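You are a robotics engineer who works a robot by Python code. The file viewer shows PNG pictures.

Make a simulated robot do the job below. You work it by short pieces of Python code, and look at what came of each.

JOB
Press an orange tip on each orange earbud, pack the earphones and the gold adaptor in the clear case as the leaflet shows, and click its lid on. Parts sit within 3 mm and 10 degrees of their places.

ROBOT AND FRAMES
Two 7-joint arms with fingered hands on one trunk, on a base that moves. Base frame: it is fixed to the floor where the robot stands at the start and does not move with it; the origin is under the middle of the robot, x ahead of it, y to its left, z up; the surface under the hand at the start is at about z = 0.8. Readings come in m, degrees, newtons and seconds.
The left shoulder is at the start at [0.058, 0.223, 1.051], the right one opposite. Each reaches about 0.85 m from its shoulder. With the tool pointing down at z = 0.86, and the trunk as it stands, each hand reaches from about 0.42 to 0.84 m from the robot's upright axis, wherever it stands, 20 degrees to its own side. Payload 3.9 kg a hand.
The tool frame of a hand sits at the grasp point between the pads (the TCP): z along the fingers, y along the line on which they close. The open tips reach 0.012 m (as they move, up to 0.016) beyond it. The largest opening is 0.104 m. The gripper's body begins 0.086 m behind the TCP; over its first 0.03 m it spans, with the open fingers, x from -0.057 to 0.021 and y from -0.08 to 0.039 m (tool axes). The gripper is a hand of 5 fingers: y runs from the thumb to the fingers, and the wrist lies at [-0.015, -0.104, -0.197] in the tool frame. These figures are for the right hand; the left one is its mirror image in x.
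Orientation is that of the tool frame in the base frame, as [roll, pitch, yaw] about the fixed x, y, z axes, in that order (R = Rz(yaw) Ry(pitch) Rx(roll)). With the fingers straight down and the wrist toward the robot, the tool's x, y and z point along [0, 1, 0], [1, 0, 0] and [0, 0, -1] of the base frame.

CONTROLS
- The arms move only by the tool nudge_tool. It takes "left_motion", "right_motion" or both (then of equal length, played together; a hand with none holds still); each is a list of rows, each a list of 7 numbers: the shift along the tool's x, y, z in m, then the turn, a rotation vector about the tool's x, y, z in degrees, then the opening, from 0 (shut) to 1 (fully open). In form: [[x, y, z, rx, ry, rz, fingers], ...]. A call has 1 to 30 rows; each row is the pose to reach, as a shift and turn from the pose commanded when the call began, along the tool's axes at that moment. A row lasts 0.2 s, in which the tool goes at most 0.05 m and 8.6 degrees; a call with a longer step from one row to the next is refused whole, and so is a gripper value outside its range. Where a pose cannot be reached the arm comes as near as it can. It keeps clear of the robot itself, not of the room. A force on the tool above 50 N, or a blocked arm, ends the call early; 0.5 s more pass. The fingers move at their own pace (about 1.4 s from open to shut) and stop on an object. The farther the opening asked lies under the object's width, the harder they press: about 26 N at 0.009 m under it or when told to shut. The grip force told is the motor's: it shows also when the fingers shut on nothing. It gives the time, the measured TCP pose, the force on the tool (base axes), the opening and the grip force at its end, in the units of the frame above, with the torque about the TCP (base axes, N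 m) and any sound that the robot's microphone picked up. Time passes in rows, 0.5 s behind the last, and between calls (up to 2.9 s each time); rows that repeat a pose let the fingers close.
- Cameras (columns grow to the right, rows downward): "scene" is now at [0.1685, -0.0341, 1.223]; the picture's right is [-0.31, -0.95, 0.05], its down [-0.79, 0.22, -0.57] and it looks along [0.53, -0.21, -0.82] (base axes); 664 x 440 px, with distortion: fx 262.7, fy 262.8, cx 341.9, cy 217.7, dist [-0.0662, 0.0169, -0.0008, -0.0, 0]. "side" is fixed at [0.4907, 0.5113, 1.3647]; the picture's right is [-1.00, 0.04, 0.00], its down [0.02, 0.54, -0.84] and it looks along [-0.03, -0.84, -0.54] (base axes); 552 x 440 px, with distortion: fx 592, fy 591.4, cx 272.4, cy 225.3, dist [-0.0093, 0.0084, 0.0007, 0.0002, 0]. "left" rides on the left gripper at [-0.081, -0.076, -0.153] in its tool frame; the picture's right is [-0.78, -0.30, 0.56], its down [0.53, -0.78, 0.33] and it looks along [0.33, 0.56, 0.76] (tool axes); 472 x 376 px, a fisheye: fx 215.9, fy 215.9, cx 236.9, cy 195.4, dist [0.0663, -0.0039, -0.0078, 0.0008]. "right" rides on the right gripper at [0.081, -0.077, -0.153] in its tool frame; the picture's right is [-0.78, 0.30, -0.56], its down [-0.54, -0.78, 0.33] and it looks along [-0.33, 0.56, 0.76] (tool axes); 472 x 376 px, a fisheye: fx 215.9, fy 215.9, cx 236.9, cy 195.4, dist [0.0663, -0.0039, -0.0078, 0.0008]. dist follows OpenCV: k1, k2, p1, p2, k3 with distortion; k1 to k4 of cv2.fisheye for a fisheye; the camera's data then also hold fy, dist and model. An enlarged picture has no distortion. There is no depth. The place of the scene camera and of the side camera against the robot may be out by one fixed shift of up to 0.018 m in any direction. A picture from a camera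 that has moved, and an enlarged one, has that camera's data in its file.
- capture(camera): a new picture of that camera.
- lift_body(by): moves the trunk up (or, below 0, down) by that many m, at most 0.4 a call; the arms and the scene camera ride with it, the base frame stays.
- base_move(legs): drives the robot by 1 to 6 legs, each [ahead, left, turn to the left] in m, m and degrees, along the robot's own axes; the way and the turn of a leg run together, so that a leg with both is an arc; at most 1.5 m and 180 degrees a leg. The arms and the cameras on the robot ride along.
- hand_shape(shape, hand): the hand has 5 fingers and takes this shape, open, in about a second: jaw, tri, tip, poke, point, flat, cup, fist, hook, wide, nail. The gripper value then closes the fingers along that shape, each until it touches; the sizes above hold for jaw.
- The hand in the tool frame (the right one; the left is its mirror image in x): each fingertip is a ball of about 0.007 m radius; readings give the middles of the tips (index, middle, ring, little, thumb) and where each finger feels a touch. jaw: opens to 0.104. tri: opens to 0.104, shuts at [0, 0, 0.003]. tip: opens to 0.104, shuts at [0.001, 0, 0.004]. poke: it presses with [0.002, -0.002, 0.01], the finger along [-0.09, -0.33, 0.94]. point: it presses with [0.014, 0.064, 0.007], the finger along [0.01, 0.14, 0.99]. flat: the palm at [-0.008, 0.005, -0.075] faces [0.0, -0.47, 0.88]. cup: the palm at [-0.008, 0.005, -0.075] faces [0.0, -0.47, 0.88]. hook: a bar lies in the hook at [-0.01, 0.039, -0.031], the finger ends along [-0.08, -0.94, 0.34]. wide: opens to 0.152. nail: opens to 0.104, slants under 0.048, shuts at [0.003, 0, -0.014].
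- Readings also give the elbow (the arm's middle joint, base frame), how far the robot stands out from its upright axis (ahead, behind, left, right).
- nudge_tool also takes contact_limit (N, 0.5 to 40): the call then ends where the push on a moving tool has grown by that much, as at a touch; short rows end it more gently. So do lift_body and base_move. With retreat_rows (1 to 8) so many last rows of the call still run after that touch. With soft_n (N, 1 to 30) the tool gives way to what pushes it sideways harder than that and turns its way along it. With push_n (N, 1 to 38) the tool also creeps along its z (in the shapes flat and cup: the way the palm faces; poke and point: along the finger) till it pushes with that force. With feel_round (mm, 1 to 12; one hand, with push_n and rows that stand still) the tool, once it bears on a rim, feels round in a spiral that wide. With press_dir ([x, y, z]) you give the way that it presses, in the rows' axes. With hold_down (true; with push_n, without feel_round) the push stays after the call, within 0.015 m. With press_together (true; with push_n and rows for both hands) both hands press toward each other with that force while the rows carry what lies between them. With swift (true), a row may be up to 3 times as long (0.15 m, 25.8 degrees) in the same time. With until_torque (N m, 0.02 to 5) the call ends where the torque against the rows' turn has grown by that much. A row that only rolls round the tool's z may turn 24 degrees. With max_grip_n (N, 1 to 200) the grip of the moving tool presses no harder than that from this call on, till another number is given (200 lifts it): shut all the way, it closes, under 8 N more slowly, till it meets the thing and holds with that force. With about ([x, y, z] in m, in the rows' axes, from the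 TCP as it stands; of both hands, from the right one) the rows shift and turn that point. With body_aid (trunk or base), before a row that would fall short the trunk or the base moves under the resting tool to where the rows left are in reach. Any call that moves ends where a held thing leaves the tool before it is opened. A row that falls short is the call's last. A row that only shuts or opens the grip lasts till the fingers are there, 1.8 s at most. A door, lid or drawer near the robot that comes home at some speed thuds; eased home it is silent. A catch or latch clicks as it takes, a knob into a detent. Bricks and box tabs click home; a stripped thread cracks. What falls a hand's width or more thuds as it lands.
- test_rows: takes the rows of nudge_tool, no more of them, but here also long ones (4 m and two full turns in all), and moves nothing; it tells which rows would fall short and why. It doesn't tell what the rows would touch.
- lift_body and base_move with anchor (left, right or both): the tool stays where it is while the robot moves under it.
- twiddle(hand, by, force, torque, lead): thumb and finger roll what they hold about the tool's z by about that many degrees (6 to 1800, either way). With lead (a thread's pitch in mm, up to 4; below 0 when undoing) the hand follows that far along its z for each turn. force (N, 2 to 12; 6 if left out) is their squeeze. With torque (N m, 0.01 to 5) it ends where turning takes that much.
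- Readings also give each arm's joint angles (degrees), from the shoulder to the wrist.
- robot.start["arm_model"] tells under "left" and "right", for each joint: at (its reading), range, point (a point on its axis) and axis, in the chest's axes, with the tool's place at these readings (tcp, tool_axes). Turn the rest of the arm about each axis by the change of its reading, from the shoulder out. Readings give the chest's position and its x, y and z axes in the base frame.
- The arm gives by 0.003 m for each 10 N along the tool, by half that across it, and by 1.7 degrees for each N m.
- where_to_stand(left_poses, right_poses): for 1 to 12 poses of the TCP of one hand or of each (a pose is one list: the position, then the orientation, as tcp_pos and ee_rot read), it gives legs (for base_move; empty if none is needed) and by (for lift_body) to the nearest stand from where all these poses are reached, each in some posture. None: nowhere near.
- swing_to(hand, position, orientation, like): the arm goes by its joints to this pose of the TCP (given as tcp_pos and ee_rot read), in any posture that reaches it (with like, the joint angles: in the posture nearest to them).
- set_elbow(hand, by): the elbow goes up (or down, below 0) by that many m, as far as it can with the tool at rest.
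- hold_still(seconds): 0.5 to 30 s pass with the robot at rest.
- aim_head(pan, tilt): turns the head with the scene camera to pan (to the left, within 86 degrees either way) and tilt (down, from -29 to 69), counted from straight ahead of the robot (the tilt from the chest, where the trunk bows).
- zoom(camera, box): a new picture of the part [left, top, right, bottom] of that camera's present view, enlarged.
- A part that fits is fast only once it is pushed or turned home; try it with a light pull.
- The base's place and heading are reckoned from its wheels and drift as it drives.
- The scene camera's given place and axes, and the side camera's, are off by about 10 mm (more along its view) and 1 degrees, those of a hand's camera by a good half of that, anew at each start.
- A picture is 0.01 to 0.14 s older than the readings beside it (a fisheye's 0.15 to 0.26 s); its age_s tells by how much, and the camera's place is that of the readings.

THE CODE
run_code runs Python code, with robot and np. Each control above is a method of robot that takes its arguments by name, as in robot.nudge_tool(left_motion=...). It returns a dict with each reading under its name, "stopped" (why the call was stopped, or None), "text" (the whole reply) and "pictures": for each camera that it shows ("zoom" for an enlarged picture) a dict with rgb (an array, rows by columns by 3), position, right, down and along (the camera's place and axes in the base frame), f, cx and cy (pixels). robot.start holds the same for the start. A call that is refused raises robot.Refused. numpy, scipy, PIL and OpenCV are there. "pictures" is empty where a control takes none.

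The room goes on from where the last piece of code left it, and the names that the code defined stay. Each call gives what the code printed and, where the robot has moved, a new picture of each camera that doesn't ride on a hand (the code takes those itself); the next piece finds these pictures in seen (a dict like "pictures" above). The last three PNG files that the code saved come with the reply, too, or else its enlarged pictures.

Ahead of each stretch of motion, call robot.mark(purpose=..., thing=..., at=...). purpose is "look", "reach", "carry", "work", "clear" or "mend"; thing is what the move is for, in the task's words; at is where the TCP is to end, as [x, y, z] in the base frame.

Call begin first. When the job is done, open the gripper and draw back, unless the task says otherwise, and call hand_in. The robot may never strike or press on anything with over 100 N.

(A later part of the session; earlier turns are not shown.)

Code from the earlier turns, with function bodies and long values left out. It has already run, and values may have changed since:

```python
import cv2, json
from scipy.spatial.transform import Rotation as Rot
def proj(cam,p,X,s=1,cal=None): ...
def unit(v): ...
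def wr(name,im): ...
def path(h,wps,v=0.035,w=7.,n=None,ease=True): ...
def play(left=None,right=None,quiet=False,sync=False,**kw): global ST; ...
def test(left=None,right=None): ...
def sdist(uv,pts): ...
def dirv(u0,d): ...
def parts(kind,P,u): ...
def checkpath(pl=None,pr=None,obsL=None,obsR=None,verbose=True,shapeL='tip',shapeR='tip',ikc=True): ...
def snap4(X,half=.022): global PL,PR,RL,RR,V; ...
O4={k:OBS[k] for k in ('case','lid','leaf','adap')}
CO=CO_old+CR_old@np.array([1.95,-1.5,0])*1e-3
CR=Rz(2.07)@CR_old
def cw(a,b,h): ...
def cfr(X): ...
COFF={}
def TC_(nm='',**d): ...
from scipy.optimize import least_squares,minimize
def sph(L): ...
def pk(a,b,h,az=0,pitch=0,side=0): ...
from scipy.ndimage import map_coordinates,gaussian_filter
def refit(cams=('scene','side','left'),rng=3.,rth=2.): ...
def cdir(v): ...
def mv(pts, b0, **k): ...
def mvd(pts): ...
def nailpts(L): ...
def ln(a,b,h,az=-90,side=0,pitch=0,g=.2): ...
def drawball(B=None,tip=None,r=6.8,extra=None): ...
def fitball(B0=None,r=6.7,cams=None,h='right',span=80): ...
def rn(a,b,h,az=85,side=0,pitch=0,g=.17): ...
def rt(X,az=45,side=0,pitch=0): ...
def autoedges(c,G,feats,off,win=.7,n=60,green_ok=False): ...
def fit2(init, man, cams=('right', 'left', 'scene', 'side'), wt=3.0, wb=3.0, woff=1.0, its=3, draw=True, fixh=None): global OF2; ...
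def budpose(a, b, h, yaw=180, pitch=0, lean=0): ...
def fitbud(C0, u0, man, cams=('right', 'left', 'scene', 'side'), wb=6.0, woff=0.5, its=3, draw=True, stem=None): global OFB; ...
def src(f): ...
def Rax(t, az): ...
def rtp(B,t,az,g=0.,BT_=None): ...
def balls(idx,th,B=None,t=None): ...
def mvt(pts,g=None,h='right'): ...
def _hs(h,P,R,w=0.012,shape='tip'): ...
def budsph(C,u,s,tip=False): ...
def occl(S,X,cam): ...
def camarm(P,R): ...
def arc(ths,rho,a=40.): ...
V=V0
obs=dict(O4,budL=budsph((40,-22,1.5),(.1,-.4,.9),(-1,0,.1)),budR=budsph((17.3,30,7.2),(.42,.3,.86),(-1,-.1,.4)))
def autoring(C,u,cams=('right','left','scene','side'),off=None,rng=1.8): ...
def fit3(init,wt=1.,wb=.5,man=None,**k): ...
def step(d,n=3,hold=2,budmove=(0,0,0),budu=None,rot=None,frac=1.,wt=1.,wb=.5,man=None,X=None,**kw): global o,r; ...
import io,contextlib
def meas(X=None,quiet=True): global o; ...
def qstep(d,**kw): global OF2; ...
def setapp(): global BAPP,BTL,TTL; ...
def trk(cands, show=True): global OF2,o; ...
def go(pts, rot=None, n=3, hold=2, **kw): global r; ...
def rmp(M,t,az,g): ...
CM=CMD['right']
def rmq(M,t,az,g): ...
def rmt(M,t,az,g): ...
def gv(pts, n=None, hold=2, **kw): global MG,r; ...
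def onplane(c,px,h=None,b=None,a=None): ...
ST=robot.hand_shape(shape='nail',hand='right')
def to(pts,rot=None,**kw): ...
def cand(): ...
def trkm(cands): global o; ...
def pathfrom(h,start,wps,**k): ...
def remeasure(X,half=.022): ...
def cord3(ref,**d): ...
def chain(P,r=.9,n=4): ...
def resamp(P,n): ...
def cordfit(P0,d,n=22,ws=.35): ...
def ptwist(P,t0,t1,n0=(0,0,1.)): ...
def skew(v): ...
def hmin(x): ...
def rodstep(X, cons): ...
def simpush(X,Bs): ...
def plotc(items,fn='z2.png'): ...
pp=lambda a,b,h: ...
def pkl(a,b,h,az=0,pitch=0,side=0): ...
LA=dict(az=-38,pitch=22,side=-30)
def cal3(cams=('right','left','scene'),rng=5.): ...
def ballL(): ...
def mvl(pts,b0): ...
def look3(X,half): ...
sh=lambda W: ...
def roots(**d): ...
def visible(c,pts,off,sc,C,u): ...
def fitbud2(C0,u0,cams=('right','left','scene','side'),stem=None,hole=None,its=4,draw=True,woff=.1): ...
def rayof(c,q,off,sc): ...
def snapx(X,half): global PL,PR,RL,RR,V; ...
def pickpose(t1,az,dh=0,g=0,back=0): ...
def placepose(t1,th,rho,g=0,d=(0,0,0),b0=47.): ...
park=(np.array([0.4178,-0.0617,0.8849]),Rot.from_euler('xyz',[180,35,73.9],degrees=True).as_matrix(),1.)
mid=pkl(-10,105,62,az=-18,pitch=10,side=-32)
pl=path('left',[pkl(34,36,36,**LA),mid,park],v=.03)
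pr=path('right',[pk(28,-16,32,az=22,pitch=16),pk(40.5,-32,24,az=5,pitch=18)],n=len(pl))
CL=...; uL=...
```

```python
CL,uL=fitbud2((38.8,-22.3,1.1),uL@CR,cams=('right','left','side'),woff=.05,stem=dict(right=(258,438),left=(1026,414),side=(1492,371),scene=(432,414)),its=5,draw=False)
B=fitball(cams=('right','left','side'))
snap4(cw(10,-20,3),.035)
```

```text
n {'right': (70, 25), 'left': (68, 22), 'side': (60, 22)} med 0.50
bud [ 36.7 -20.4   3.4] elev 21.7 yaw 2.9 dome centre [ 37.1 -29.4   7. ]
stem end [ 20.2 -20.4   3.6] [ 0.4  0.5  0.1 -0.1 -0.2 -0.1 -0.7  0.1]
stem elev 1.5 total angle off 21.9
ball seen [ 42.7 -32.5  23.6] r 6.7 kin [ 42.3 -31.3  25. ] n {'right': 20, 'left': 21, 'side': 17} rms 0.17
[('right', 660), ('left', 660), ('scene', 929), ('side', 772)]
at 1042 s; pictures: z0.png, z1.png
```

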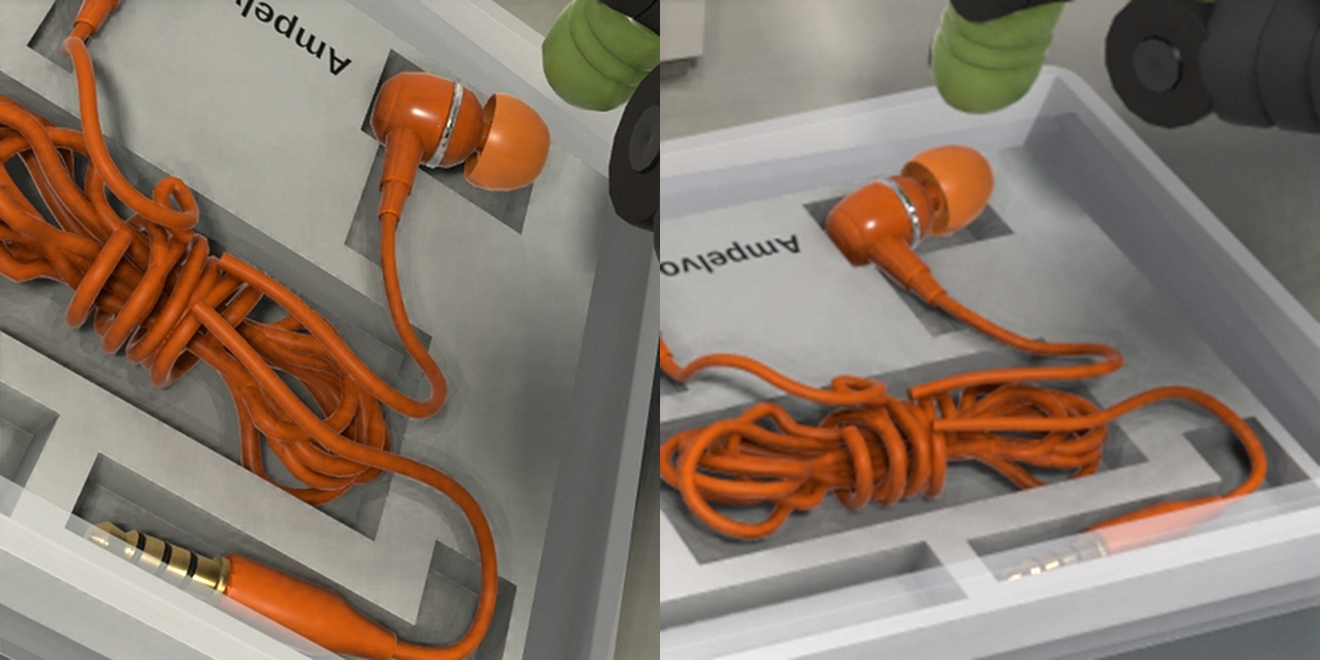

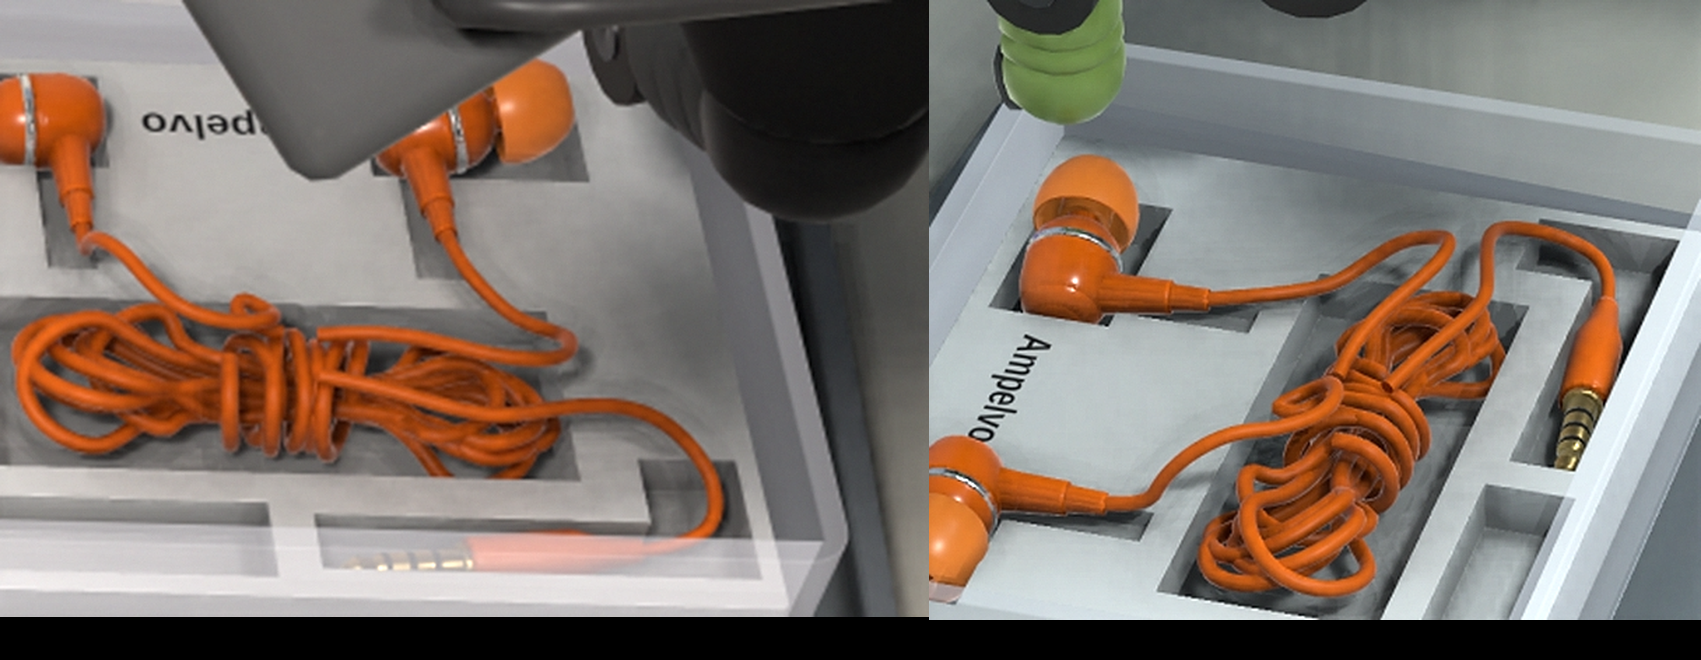

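```python
b0=B.copy()
pts=[(41.2,-32,20.8),(39.9,-31.8,18.3),(39.8,-32.2,17),(39.8,-32.8,15.8),(39.9,-33.4,14.7),(39.9,-34,13.7),(40,-34.5,12.8),(40,-34.5,12.8),(40,-34.5,12.8)]
p=mv(pts,b0)
robot.mark(purpose='mend',thing='left earbud: press it back down into its pocket',at=p[-1][0].round(4).tolist())
r=play(right=p,contact_limit=3.)
with contextlib.redirect_stdout(io.StringIO()): snap4(cw(15,5,0),.05)
refit(cams=('side','left'))
snap4(cw(38,-25,2),.022)
B=fitball((40,-34.5,12.8),cams=('right','left','side'))
```

```text
right [ 0.4981 -0.3249  0.8351] [161.8  -0.2  77.4] dev mm [ 0.5  0.  -1.1] deg 0.3 F [-0.7, -0.2, 0.5] w 0.0 g 0.1
    q [ 106   77 -109  132   25  -66   87] idx [0.0029, 0.0, 0.0031] th [0.0062, -0.0026, -0.041]
  > left_mean force: [0.01, -0.1, -0.05]
  > right_mean force: [0.08, -0.54, 0.08]
  > right joints allow a turn about the tool's z of: [90.0, -240.0]
case moved [0.36 0.08 0.31] score 160 CH -17.0
offsets right [-1.2 -2.4] (57) | left [1.  0.4] (70) | scene [-1.4  0.2] (76) | side [0.  0.4] (88)
[('right', 660), ('left', 660), ('scene', 929), ('side', 772)]
ball seen [ 40.4 -35.9  10.9] r 6.6 kin [ 38.4 -32.4  13.4] n {'right': 3, 'left': 10, 'side': 4} rms 0.34
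at 1044 s; pictures: scene, side, z0.png, z1.png
```

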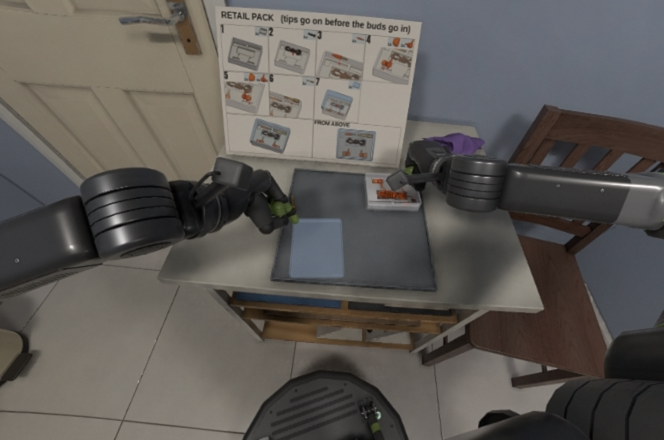

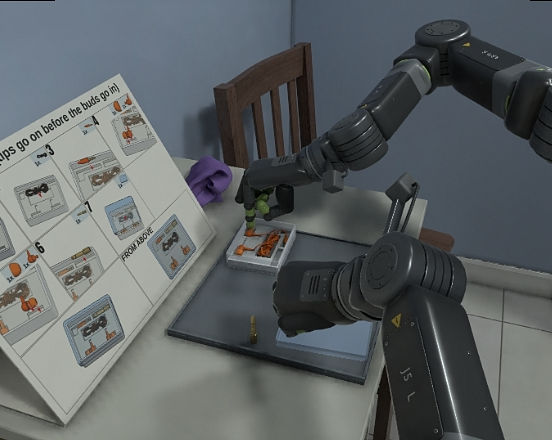

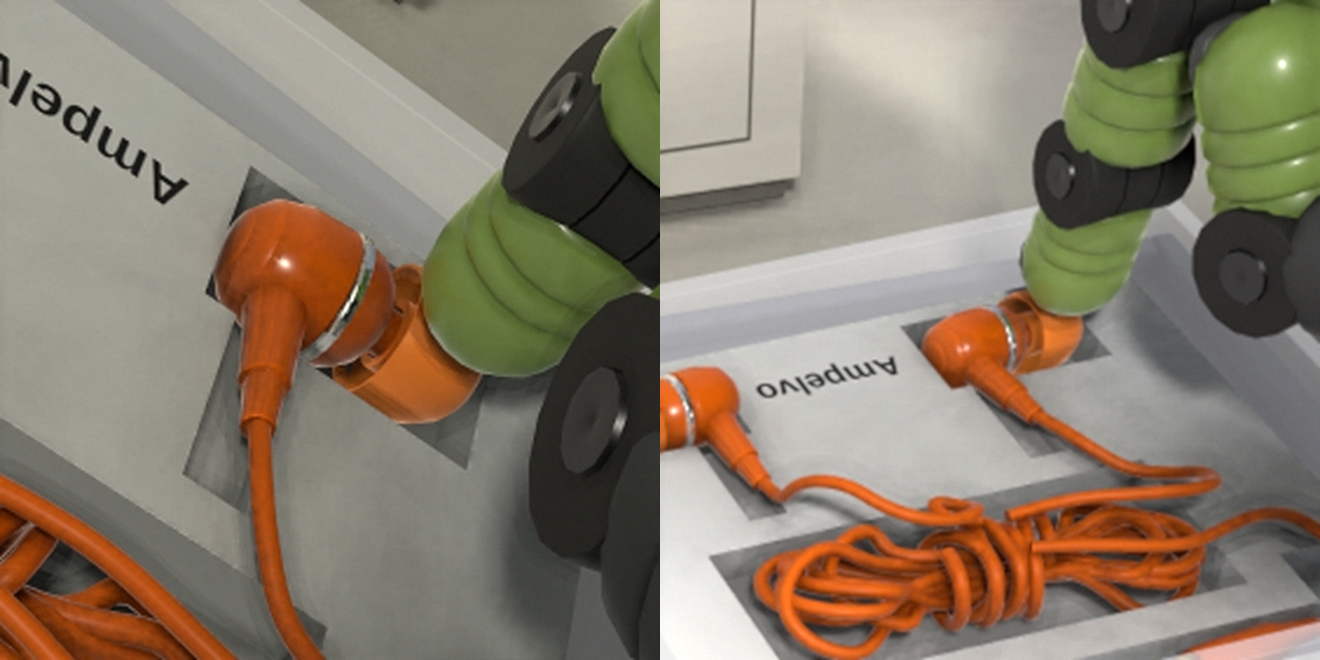

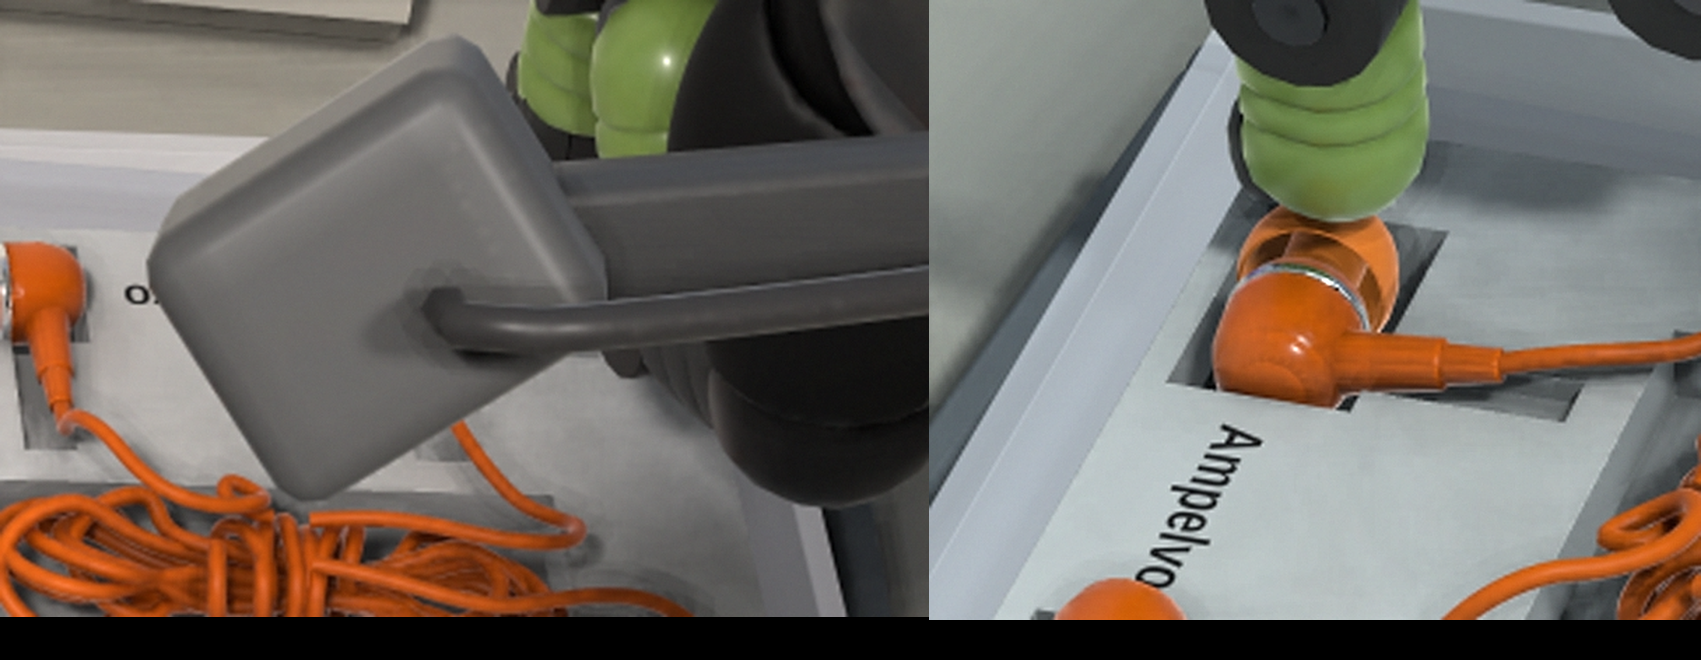

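```python
print(ST['text'][:900])
import types
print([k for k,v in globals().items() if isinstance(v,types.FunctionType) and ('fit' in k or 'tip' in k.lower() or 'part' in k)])
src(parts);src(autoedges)
snap4(cw(39,-28,1),.014)
```

```text
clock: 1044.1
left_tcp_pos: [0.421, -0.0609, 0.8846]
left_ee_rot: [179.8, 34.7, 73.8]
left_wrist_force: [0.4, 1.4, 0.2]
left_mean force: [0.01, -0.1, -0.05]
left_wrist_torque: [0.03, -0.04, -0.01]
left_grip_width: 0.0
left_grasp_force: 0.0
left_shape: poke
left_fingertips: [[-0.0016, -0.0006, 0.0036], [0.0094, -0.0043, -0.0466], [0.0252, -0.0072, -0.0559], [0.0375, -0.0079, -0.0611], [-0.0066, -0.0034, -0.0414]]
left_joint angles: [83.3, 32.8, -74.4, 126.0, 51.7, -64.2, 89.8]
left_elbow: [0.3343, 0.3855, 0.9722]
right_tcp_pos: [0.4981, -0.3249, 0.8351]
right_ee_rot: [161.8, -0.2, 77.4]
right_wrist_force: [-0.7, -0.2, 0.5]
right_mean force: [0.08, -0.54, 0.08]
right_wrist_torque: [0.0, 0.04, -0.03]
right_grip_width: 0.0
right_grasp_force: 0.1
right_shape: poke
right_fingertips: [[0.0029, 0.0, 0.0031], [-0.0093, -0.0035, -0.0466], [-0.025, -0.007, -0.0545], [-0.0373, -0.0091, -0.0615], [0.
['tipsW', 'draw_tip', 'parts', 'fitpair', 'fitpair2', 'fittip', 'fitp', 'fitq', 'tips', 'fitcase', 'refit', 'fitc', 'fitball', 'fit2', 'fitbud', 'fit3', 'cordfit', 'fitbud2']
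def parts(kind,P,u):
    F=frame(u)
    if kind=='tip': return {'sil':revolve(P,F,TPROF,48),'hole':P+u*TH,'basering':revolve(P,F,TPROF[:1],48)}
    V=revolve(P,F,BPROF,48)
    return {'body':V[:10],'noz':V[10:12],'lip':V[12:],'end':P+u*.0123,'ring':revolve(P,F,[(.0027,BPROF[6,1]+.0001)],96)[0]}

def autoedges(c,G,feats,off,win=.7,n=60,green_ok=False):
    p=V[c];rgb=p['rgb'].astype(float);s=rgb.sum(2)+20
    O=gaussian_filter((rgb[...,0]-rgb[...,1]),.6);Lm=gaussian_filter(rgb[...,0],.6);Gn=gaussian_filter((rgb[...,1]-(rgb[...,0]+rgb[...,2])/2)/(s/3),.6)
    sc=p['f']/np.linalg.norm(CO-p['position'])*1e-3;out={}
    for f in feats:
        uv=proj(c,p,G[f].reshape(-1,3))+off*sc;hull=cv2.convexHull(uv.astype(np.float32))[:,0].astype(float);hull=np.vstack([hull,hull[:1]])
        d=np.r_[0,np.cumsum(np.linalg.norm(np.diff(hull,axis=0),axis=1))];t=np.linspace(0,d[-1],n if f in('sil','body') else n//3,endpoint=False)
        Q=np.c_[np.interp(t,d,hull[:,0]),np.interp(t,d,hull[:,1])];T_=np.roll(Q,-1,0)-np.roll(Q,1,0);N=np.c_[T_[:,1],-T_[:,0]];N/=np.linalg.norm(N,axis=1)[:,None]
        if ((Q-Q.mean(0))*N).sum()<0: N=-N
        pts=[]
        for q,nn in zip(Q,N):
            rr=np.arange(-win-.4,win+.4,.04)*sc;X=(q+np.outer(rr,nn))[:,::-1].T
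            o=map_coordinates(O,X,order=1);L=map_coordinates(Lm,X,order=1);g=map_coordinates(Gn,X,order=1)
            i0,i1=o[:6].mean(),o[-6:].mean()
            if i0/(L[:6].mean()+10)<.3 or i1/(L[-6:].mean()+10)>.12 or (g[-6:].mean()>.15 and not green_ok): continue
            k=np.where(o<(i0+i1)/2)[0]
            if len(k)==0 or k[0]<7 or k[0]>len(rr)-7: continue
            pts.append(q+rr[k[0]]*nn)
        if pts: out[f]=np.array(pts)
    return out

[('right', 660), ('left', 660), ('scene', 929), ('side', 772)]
at 1044 s; pictures: z0.png, z1.png
```

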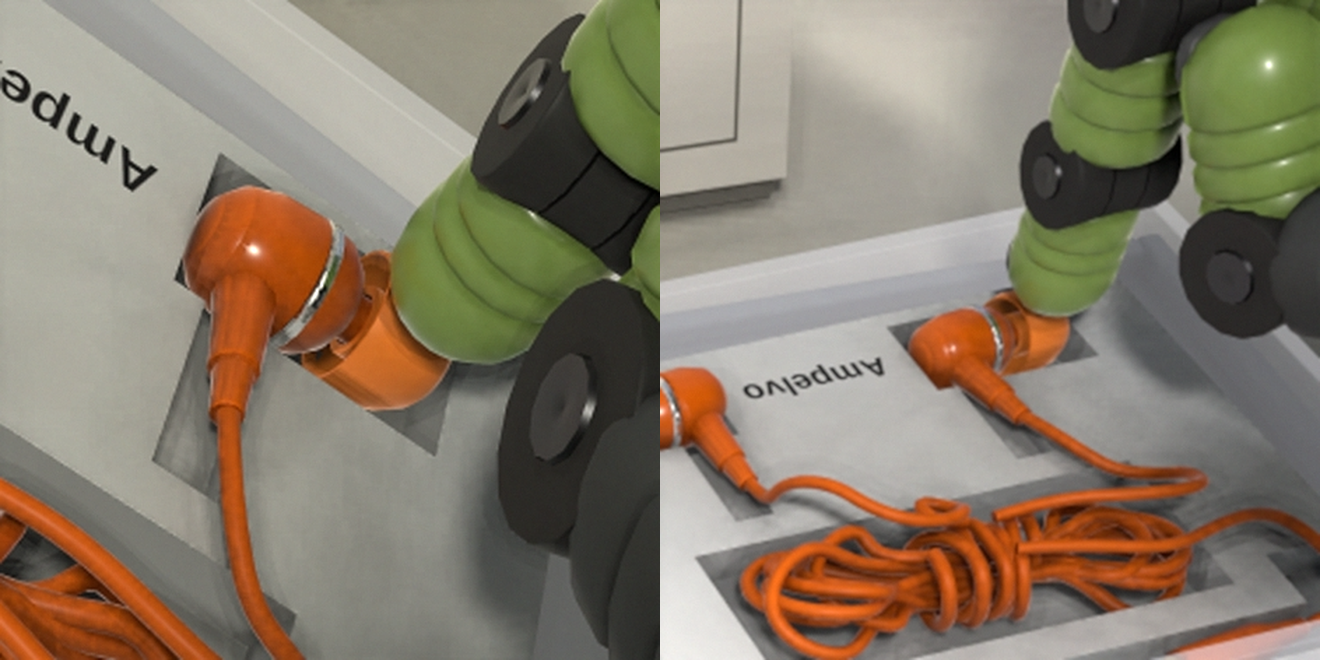

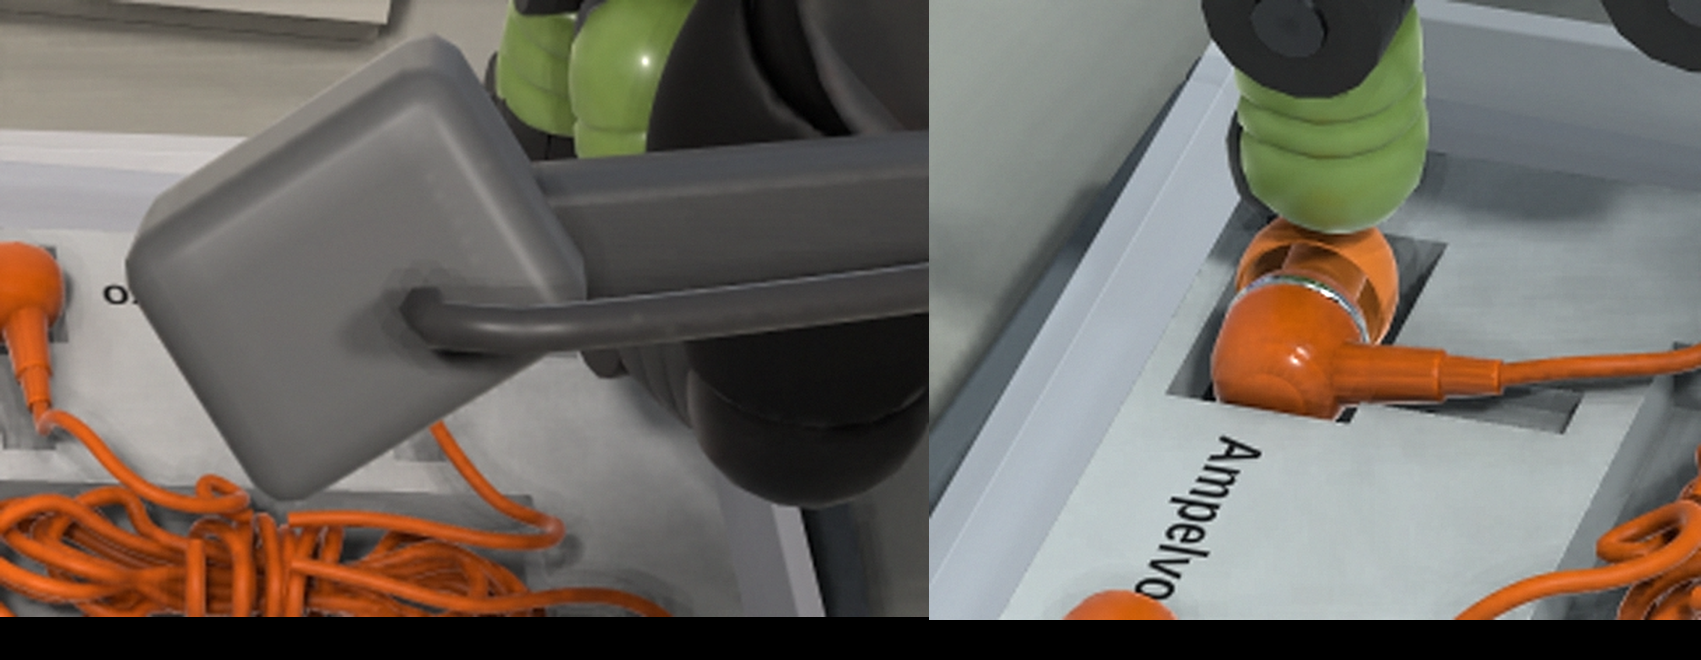

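```python
def crops(X,half=13,cams=('right','left','side'),N=600,fn='z2.png',gam=1.):
    ims=[]
    for c in cams:
        p=V[c];sc=p['f']/np.linalg.norm(X-p['position'])*1e-3;z=N/2/half/sc;cx,cy=proj(c,p,X[None])[0]+COFF.get(c,0)*sc
        Mx=np.array([[z,0,N/2-cx*z],[0,z,N/2-cy*z]]);im=cv2.warpAffine(p['rgb'],Mx,(N,N),flags=cv2.INTER_LANCZOS4);ims.append((255*(im/255.)**gam).astype(np.uint8));CM[c]=Mx
    wr(fn,np.hstack(ims));return ims
CM={}
crops(cw(39,-27,1),gam=.8)
```

```text
at 1044 s; pictures: z2.png
```

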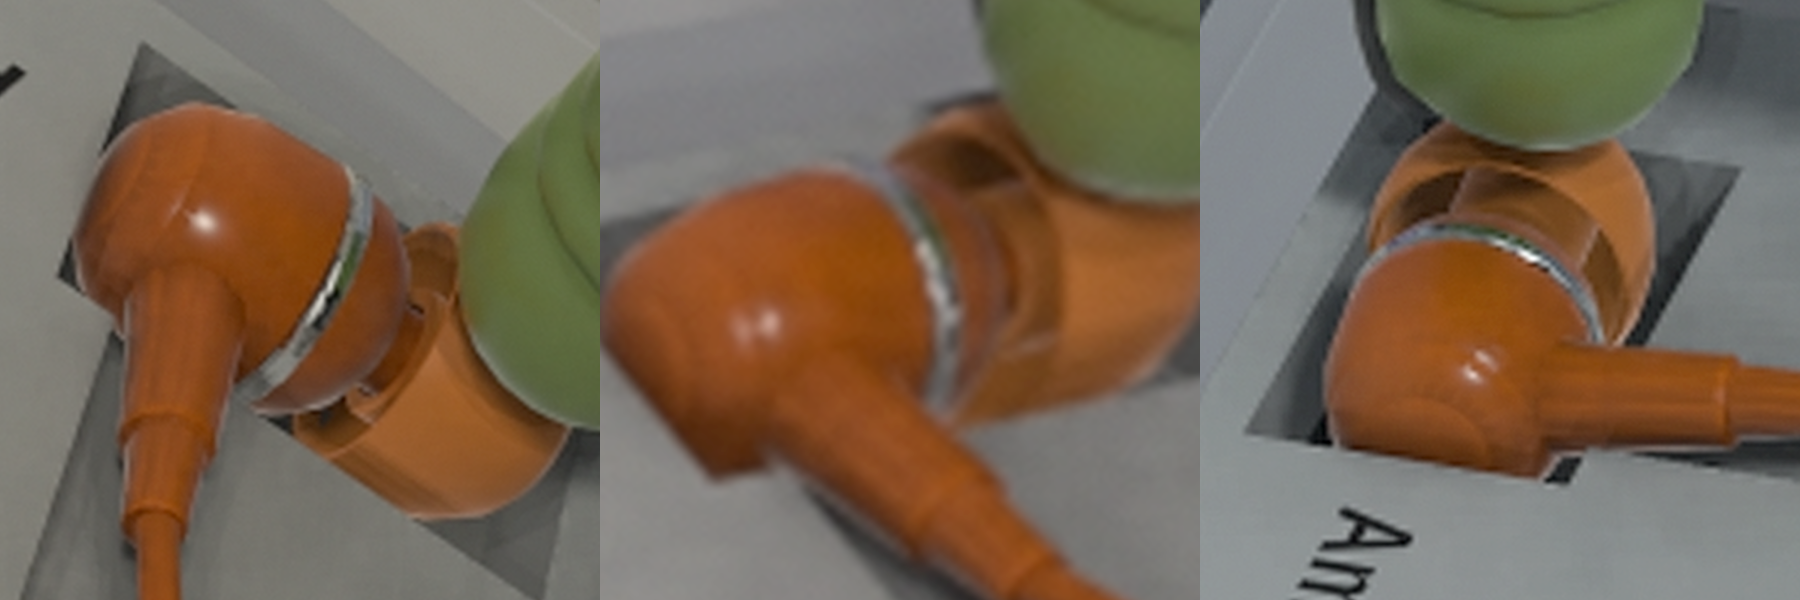

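```python
def fitbody(C0,u0,cams=('right','left','side'),its=5,feats=('body',),stem=None,draw=True):
    C0=cw(*C0);u0=cdir(u0);sc={c:V[c]['f']/np.linalg.norm(CO-V[c]['position'])*1e-3 for c in cams};o0=np.array([COFF[c] for c in cams],float)
    def geo(x):
        C=C0+x[:3]*1e-3;u=dirv(u0,x[3:5]*.02);Bq=C+u*(.007+x[6]*1e-3);k=1+x[5]*.01
        G={f:C+(np.array(v).reshape(-1,3)-C)*.985*k for f,v in parts('bud',C,u).items()};G.update({f:Bq+(np.array(v).reshape(-1,3)-Bq)*.993*k for f,v in parts('tip',Bq,u).items()})
        return C,u,G,x[7:].reshape(-1,2)+o0
    x=np.zeros(7+2*len(cams))
    for it in range(its):
        C,u,G,off=geo(x);A={}
        for ci,c in enumerate(cams):
            D=autoedges(c,G,list(feats),off[ci],win=1.2 if it<2 else .6);A[c]={f:p[visible(c,p,off[ci],sc[c],C,u)] for f,p in D.items()};A[c]={f:p for f,p in A[c].items() if len(p)}
            rgb=V[c]['rgb'].astype(float);sat=gaussian_filter((rgb[...,0]-rgb[...,2])/(rgb[...,0]+15),.7);W=G['ring'];pts=[]
            for X in W:
                n=unit(X-W.mean(0));v=unit(V[c]['position']-X)
                if n@v<.45 or cfr(X)[2]<1.5: continue
                s=np.arange(-1.8,1.81,.05);uv=proj(c,V[c],X+np.outer(s,u)*1e-3)+off[ci]*sc[c];g=map_coordinates(sat,uv[:,::-1].T,order=1,mode='nearest');gr=map_coordinates(rgb[...,1]-rgb[...,0],uv[:,::-1].T,order=1,mode='nearest')
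                if g[:4].min()<.55 or g[-4:].min()<.55 or g.min()>.4 or gr.max()>15: continue
                w=np.clip(.55-g,0,None);pts.append((uv*w[:,None]).sum(0)/w.sum())
            if len(pts)>2: A[c]['ring']=np.array(pts)
        def res(x):
            C,u,G,off=geo(x);e=[]
            for ci,c in enumerate(cams):
                for f,pts in A[c].items(): e+=list(sdist(proj(c,V[c],G[f])+off[ci]*sc[c],pts)/sc[c]/(.1 if f=='ring' else .22))
            e=np.array(e);e=np.sign(e)*np.sqrt(np.log1p(e**2))
            return np.r_[e,x[7:]/.08,x[3:5]/8,x[:3]/5,x[5]/1.,x[6]/.5]
        x=least_squares(res,x).x
    C,u,G,off=geo(x);uc=u@CR
    print('n',{c:(sum(len(v) for f,v in d.items() if f!='ring'),len(d.get('ring',[]))) for c,d in A.items()},'scale %.1f%% tip gap %.2f'%(x[5],x[6]),'doff',x[7:].round(1))
    print('bud',cfr(C),'elev %.1f yaw %.1f'%(np.degrees(np.arcsin(uc[2])),np.degrees(np.arctan2(uc[0],abs(uc[1])))),'dome centre',cfr(C+u*.0097))
    if stem:
        Se=TC_('stem end',**stem);s=Se-C;s=unit(s-u*(s@u))@CR
        sg=np.sign(uc[1]);Rn=np.c_[[-1,0,0],[0,sg,0]];Rn=np.c_[Rn,np.cross(Rn[:,0],Rn[:,1])];Ra=np.c_[s,uc,np.cross(s,uc)]
        print('stem elev %.1f'%np.degrees(np.arcsin(s[2])),'total angle off %.1f'%np.degrees(Rot.from_matrix(Ra@Rn.T).magnitude()))
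    if draw:
        ims=crops(C+u*.004,half=14,cams=cams,N=450)
        for ci,c in enumerate(cams):
            im=ims[ci];Mx=CM[c];f2=lambda uv:np.round((uv*Mx[0,0]+Mx[:,2])*8).astype(np.int32)
            for f,col in (('sil',(0,255,255)),('body',(255,255,0)),('ring',(0,255,0))): cv2.polylines(im,[f2(cv2.convexHull((proj(c,V[c],G[f])+off[ci]*sc[c]).astype(np.float32))[:,0])],True,col,1,cv2.LINE_AA,3)
            for f,pts in A.get(c,{}).items():
                for q in f2(pts): cv2.circle(im,(int(q[0]),int(q[1])),12,(255,0,255) if f!='ring' else (0,0,255),-1,cv2.LINE_AA,3)
        wr('z2.png',np.hstack(ims))
    return C,u
CL,uL=fitbody((39,-22.3,.8),(0,-1,.1),stem=dict(right=(228,424),left=(1022,416),side=(1501,374)))
```

```text
n {'right': (26, 18), 'left': (20, 16), 'side': (16, 18)} scale -1.8% tip gap 0.00 doff [ 0.4  0.  -0.3 -0.   0.2  0.1]
bud [ 40.3 -24.2  -1. ] elev 0.5 yaw 2.0 dome centre [ 40.7 -33.9  -0.9]
stem end [ 23.5 -23.8   0.7] [-0.3 -0.5  0.7  0.3 -0.4  0.1]
stem elev 5.8 total angle off 6.2
at 1044 s; pictures: z2.png
```

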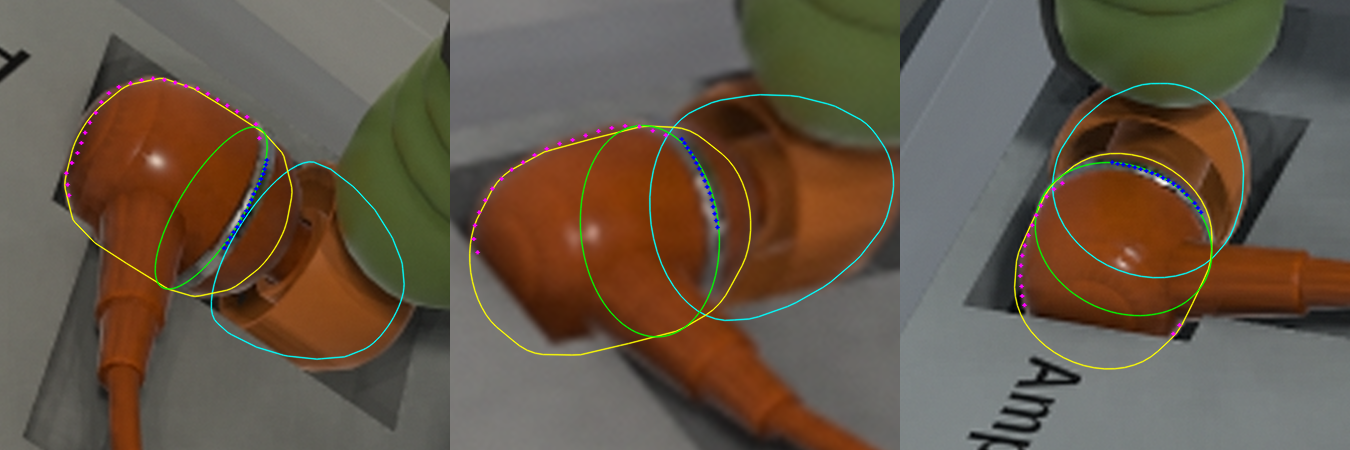

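```python
p=mvd([(0,.2,.7),(0,.3,1.4),(0,.3,2.2),(0,.2,3.2),(0,0,5),(0,0,8),(0,0,11),(0,0,11),(0,0,11)])
robot.mark(purpose='clear',thing='left earbud',at=p[-1][0].round(4).tolist())
r=play(right=p)
with contextlib.redirect_stdout(io.StringIO()): snap4(cw(15,5,0),.05)
refit(cams=('side','left'))
snap4(cw(38,-25,2),.022)
CL,uL=fitbody((40,-23.3,.5),(0,-1,.15),feats=('body','sil'))
```

```text
right [ 0.4971 -0.3267  0.8458] [161.8  -0.2  77.4] dev mm [-0.5 -1.8 -1.4] deg 0.3 F [-0.6, -0.3, 0.0] w 0.0 g 0.0
    q [ 107   77 -108  132   28  -67   85] idx [0.0029, 0.0, 0.0031] th [0.0062, -0.0026, -0.041]
  > left_mean force: [-0.2, -0.05, 0.39]
  > right_mean force: [-0.03, -0.12, -0.04]
  > right joints allow a turn about the tool's z of: [90.0, -240.0]
case moved [-0.05  0.08  0.11] score 160 CH -16.9
offsets right [ 0.2 -0.6] (62) | left [0.8 0.6] (71) | scene [-1.4  0. ] (81) | side [0.  0.4] (87)
[('right', 660), ('left', 660), ('scene', 929), ('side', 772)]
n {'right': (73, 24), 'left': (62, 23), 'side': (55, 18)} scale 1.0% tip gap 0.28 doff [ 0.  -0.1  0.1 -0.1  0.   0.2]
bud [ 39.8 -23.2   0.1] elev 12.3 yaw 2.9 dome centre [ 40.2 -32.6   2.1]
at 1046 s; pictures: scene, side, z0.png, z1.png, z2.png
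```

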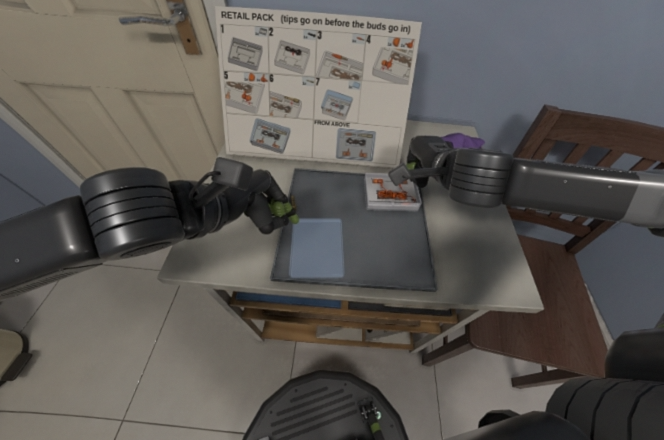

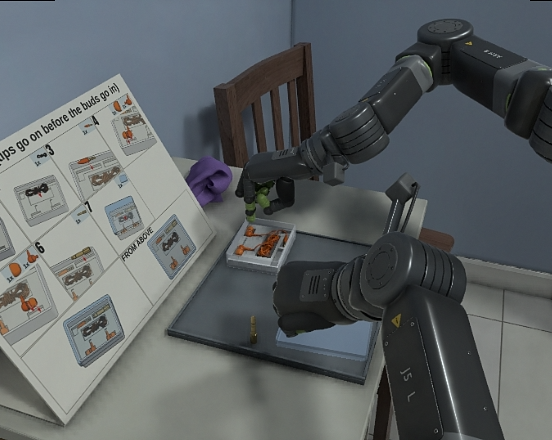

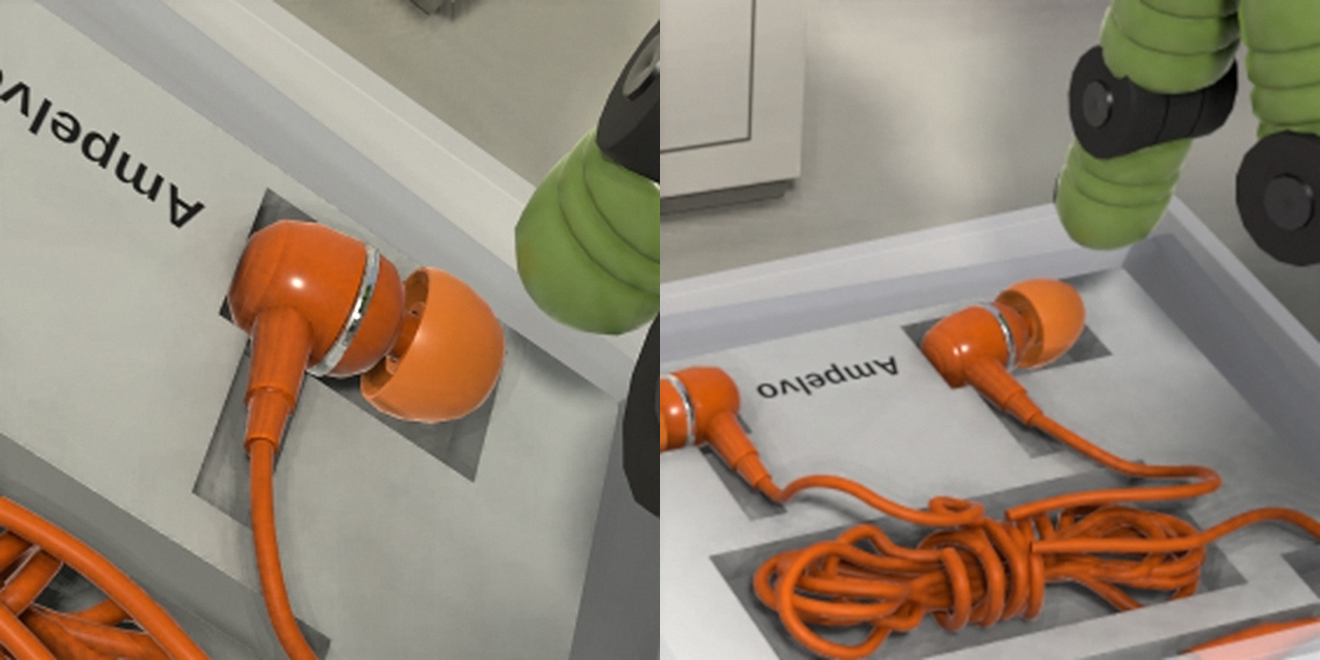

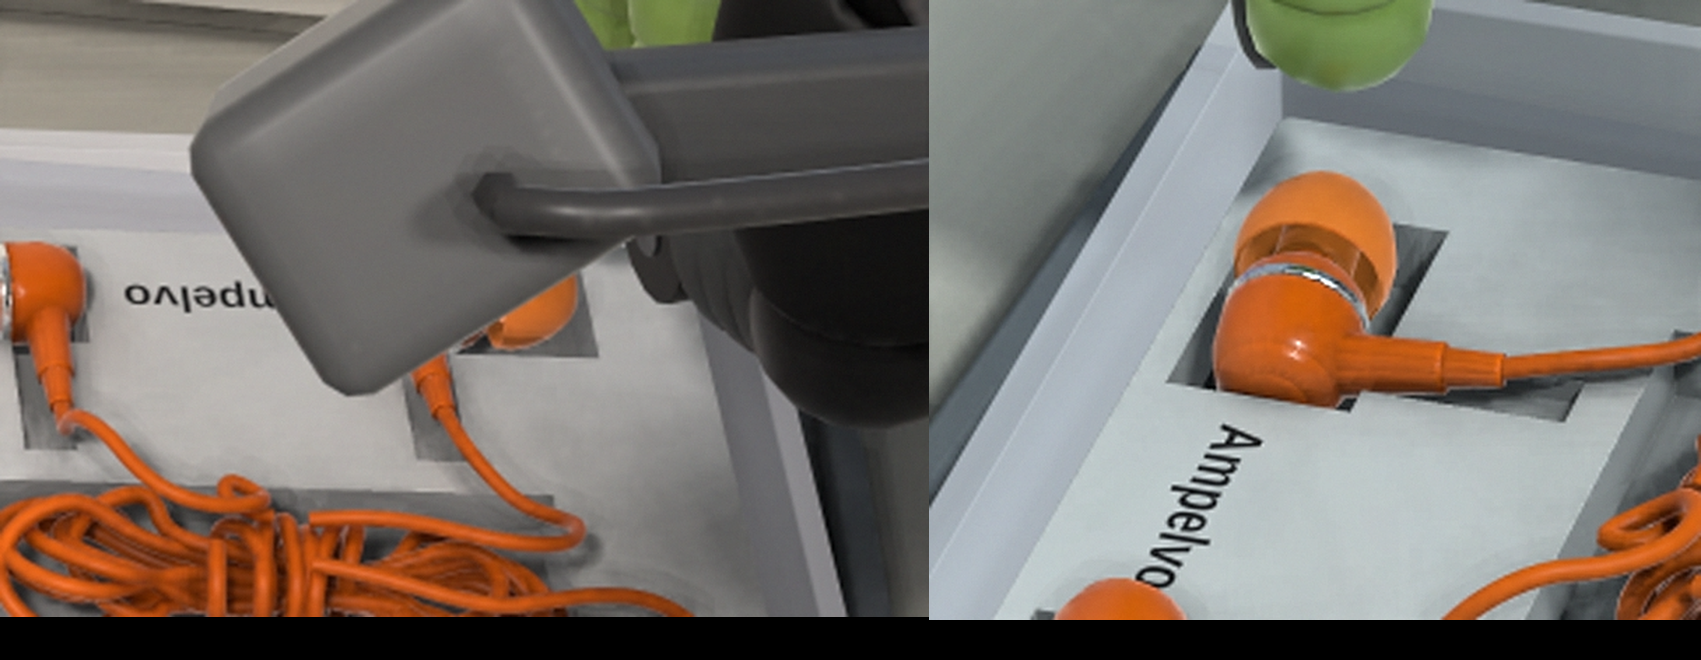

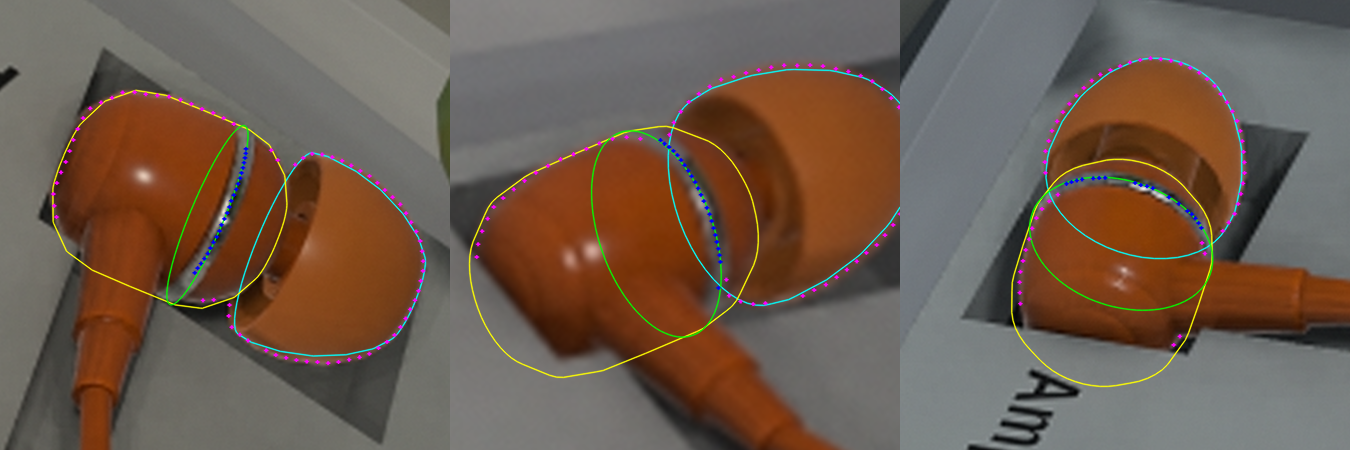

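```python
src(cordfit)
snap4(cw(10,-22,4),.025)
```

```text
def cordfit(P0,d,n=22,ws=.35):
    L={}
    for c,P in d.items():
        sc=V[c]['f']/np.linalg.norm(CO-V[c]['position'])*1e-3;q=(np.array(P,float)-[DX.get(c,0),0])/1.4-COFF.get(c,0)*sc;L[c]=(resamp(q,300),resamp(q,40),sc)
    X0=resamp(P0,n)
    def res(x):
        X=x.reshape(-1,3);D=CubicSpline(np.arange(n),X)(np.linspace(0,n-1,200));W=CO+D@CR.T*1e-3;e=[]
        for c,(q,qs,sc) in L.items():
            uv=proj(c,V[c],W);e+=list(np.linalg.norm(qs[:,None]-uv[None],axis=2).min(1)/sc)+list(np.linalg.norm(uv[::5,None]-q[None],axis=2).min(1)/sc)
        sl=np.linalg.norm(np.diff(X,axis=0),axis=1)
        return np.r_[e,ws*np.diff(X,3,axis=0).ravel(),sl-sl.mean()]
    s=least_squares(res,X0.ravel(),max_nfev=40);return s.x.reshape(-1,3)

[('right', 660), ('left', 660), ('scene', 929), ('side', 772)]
at 1046 s; pictures: z0.png, z1.png
```

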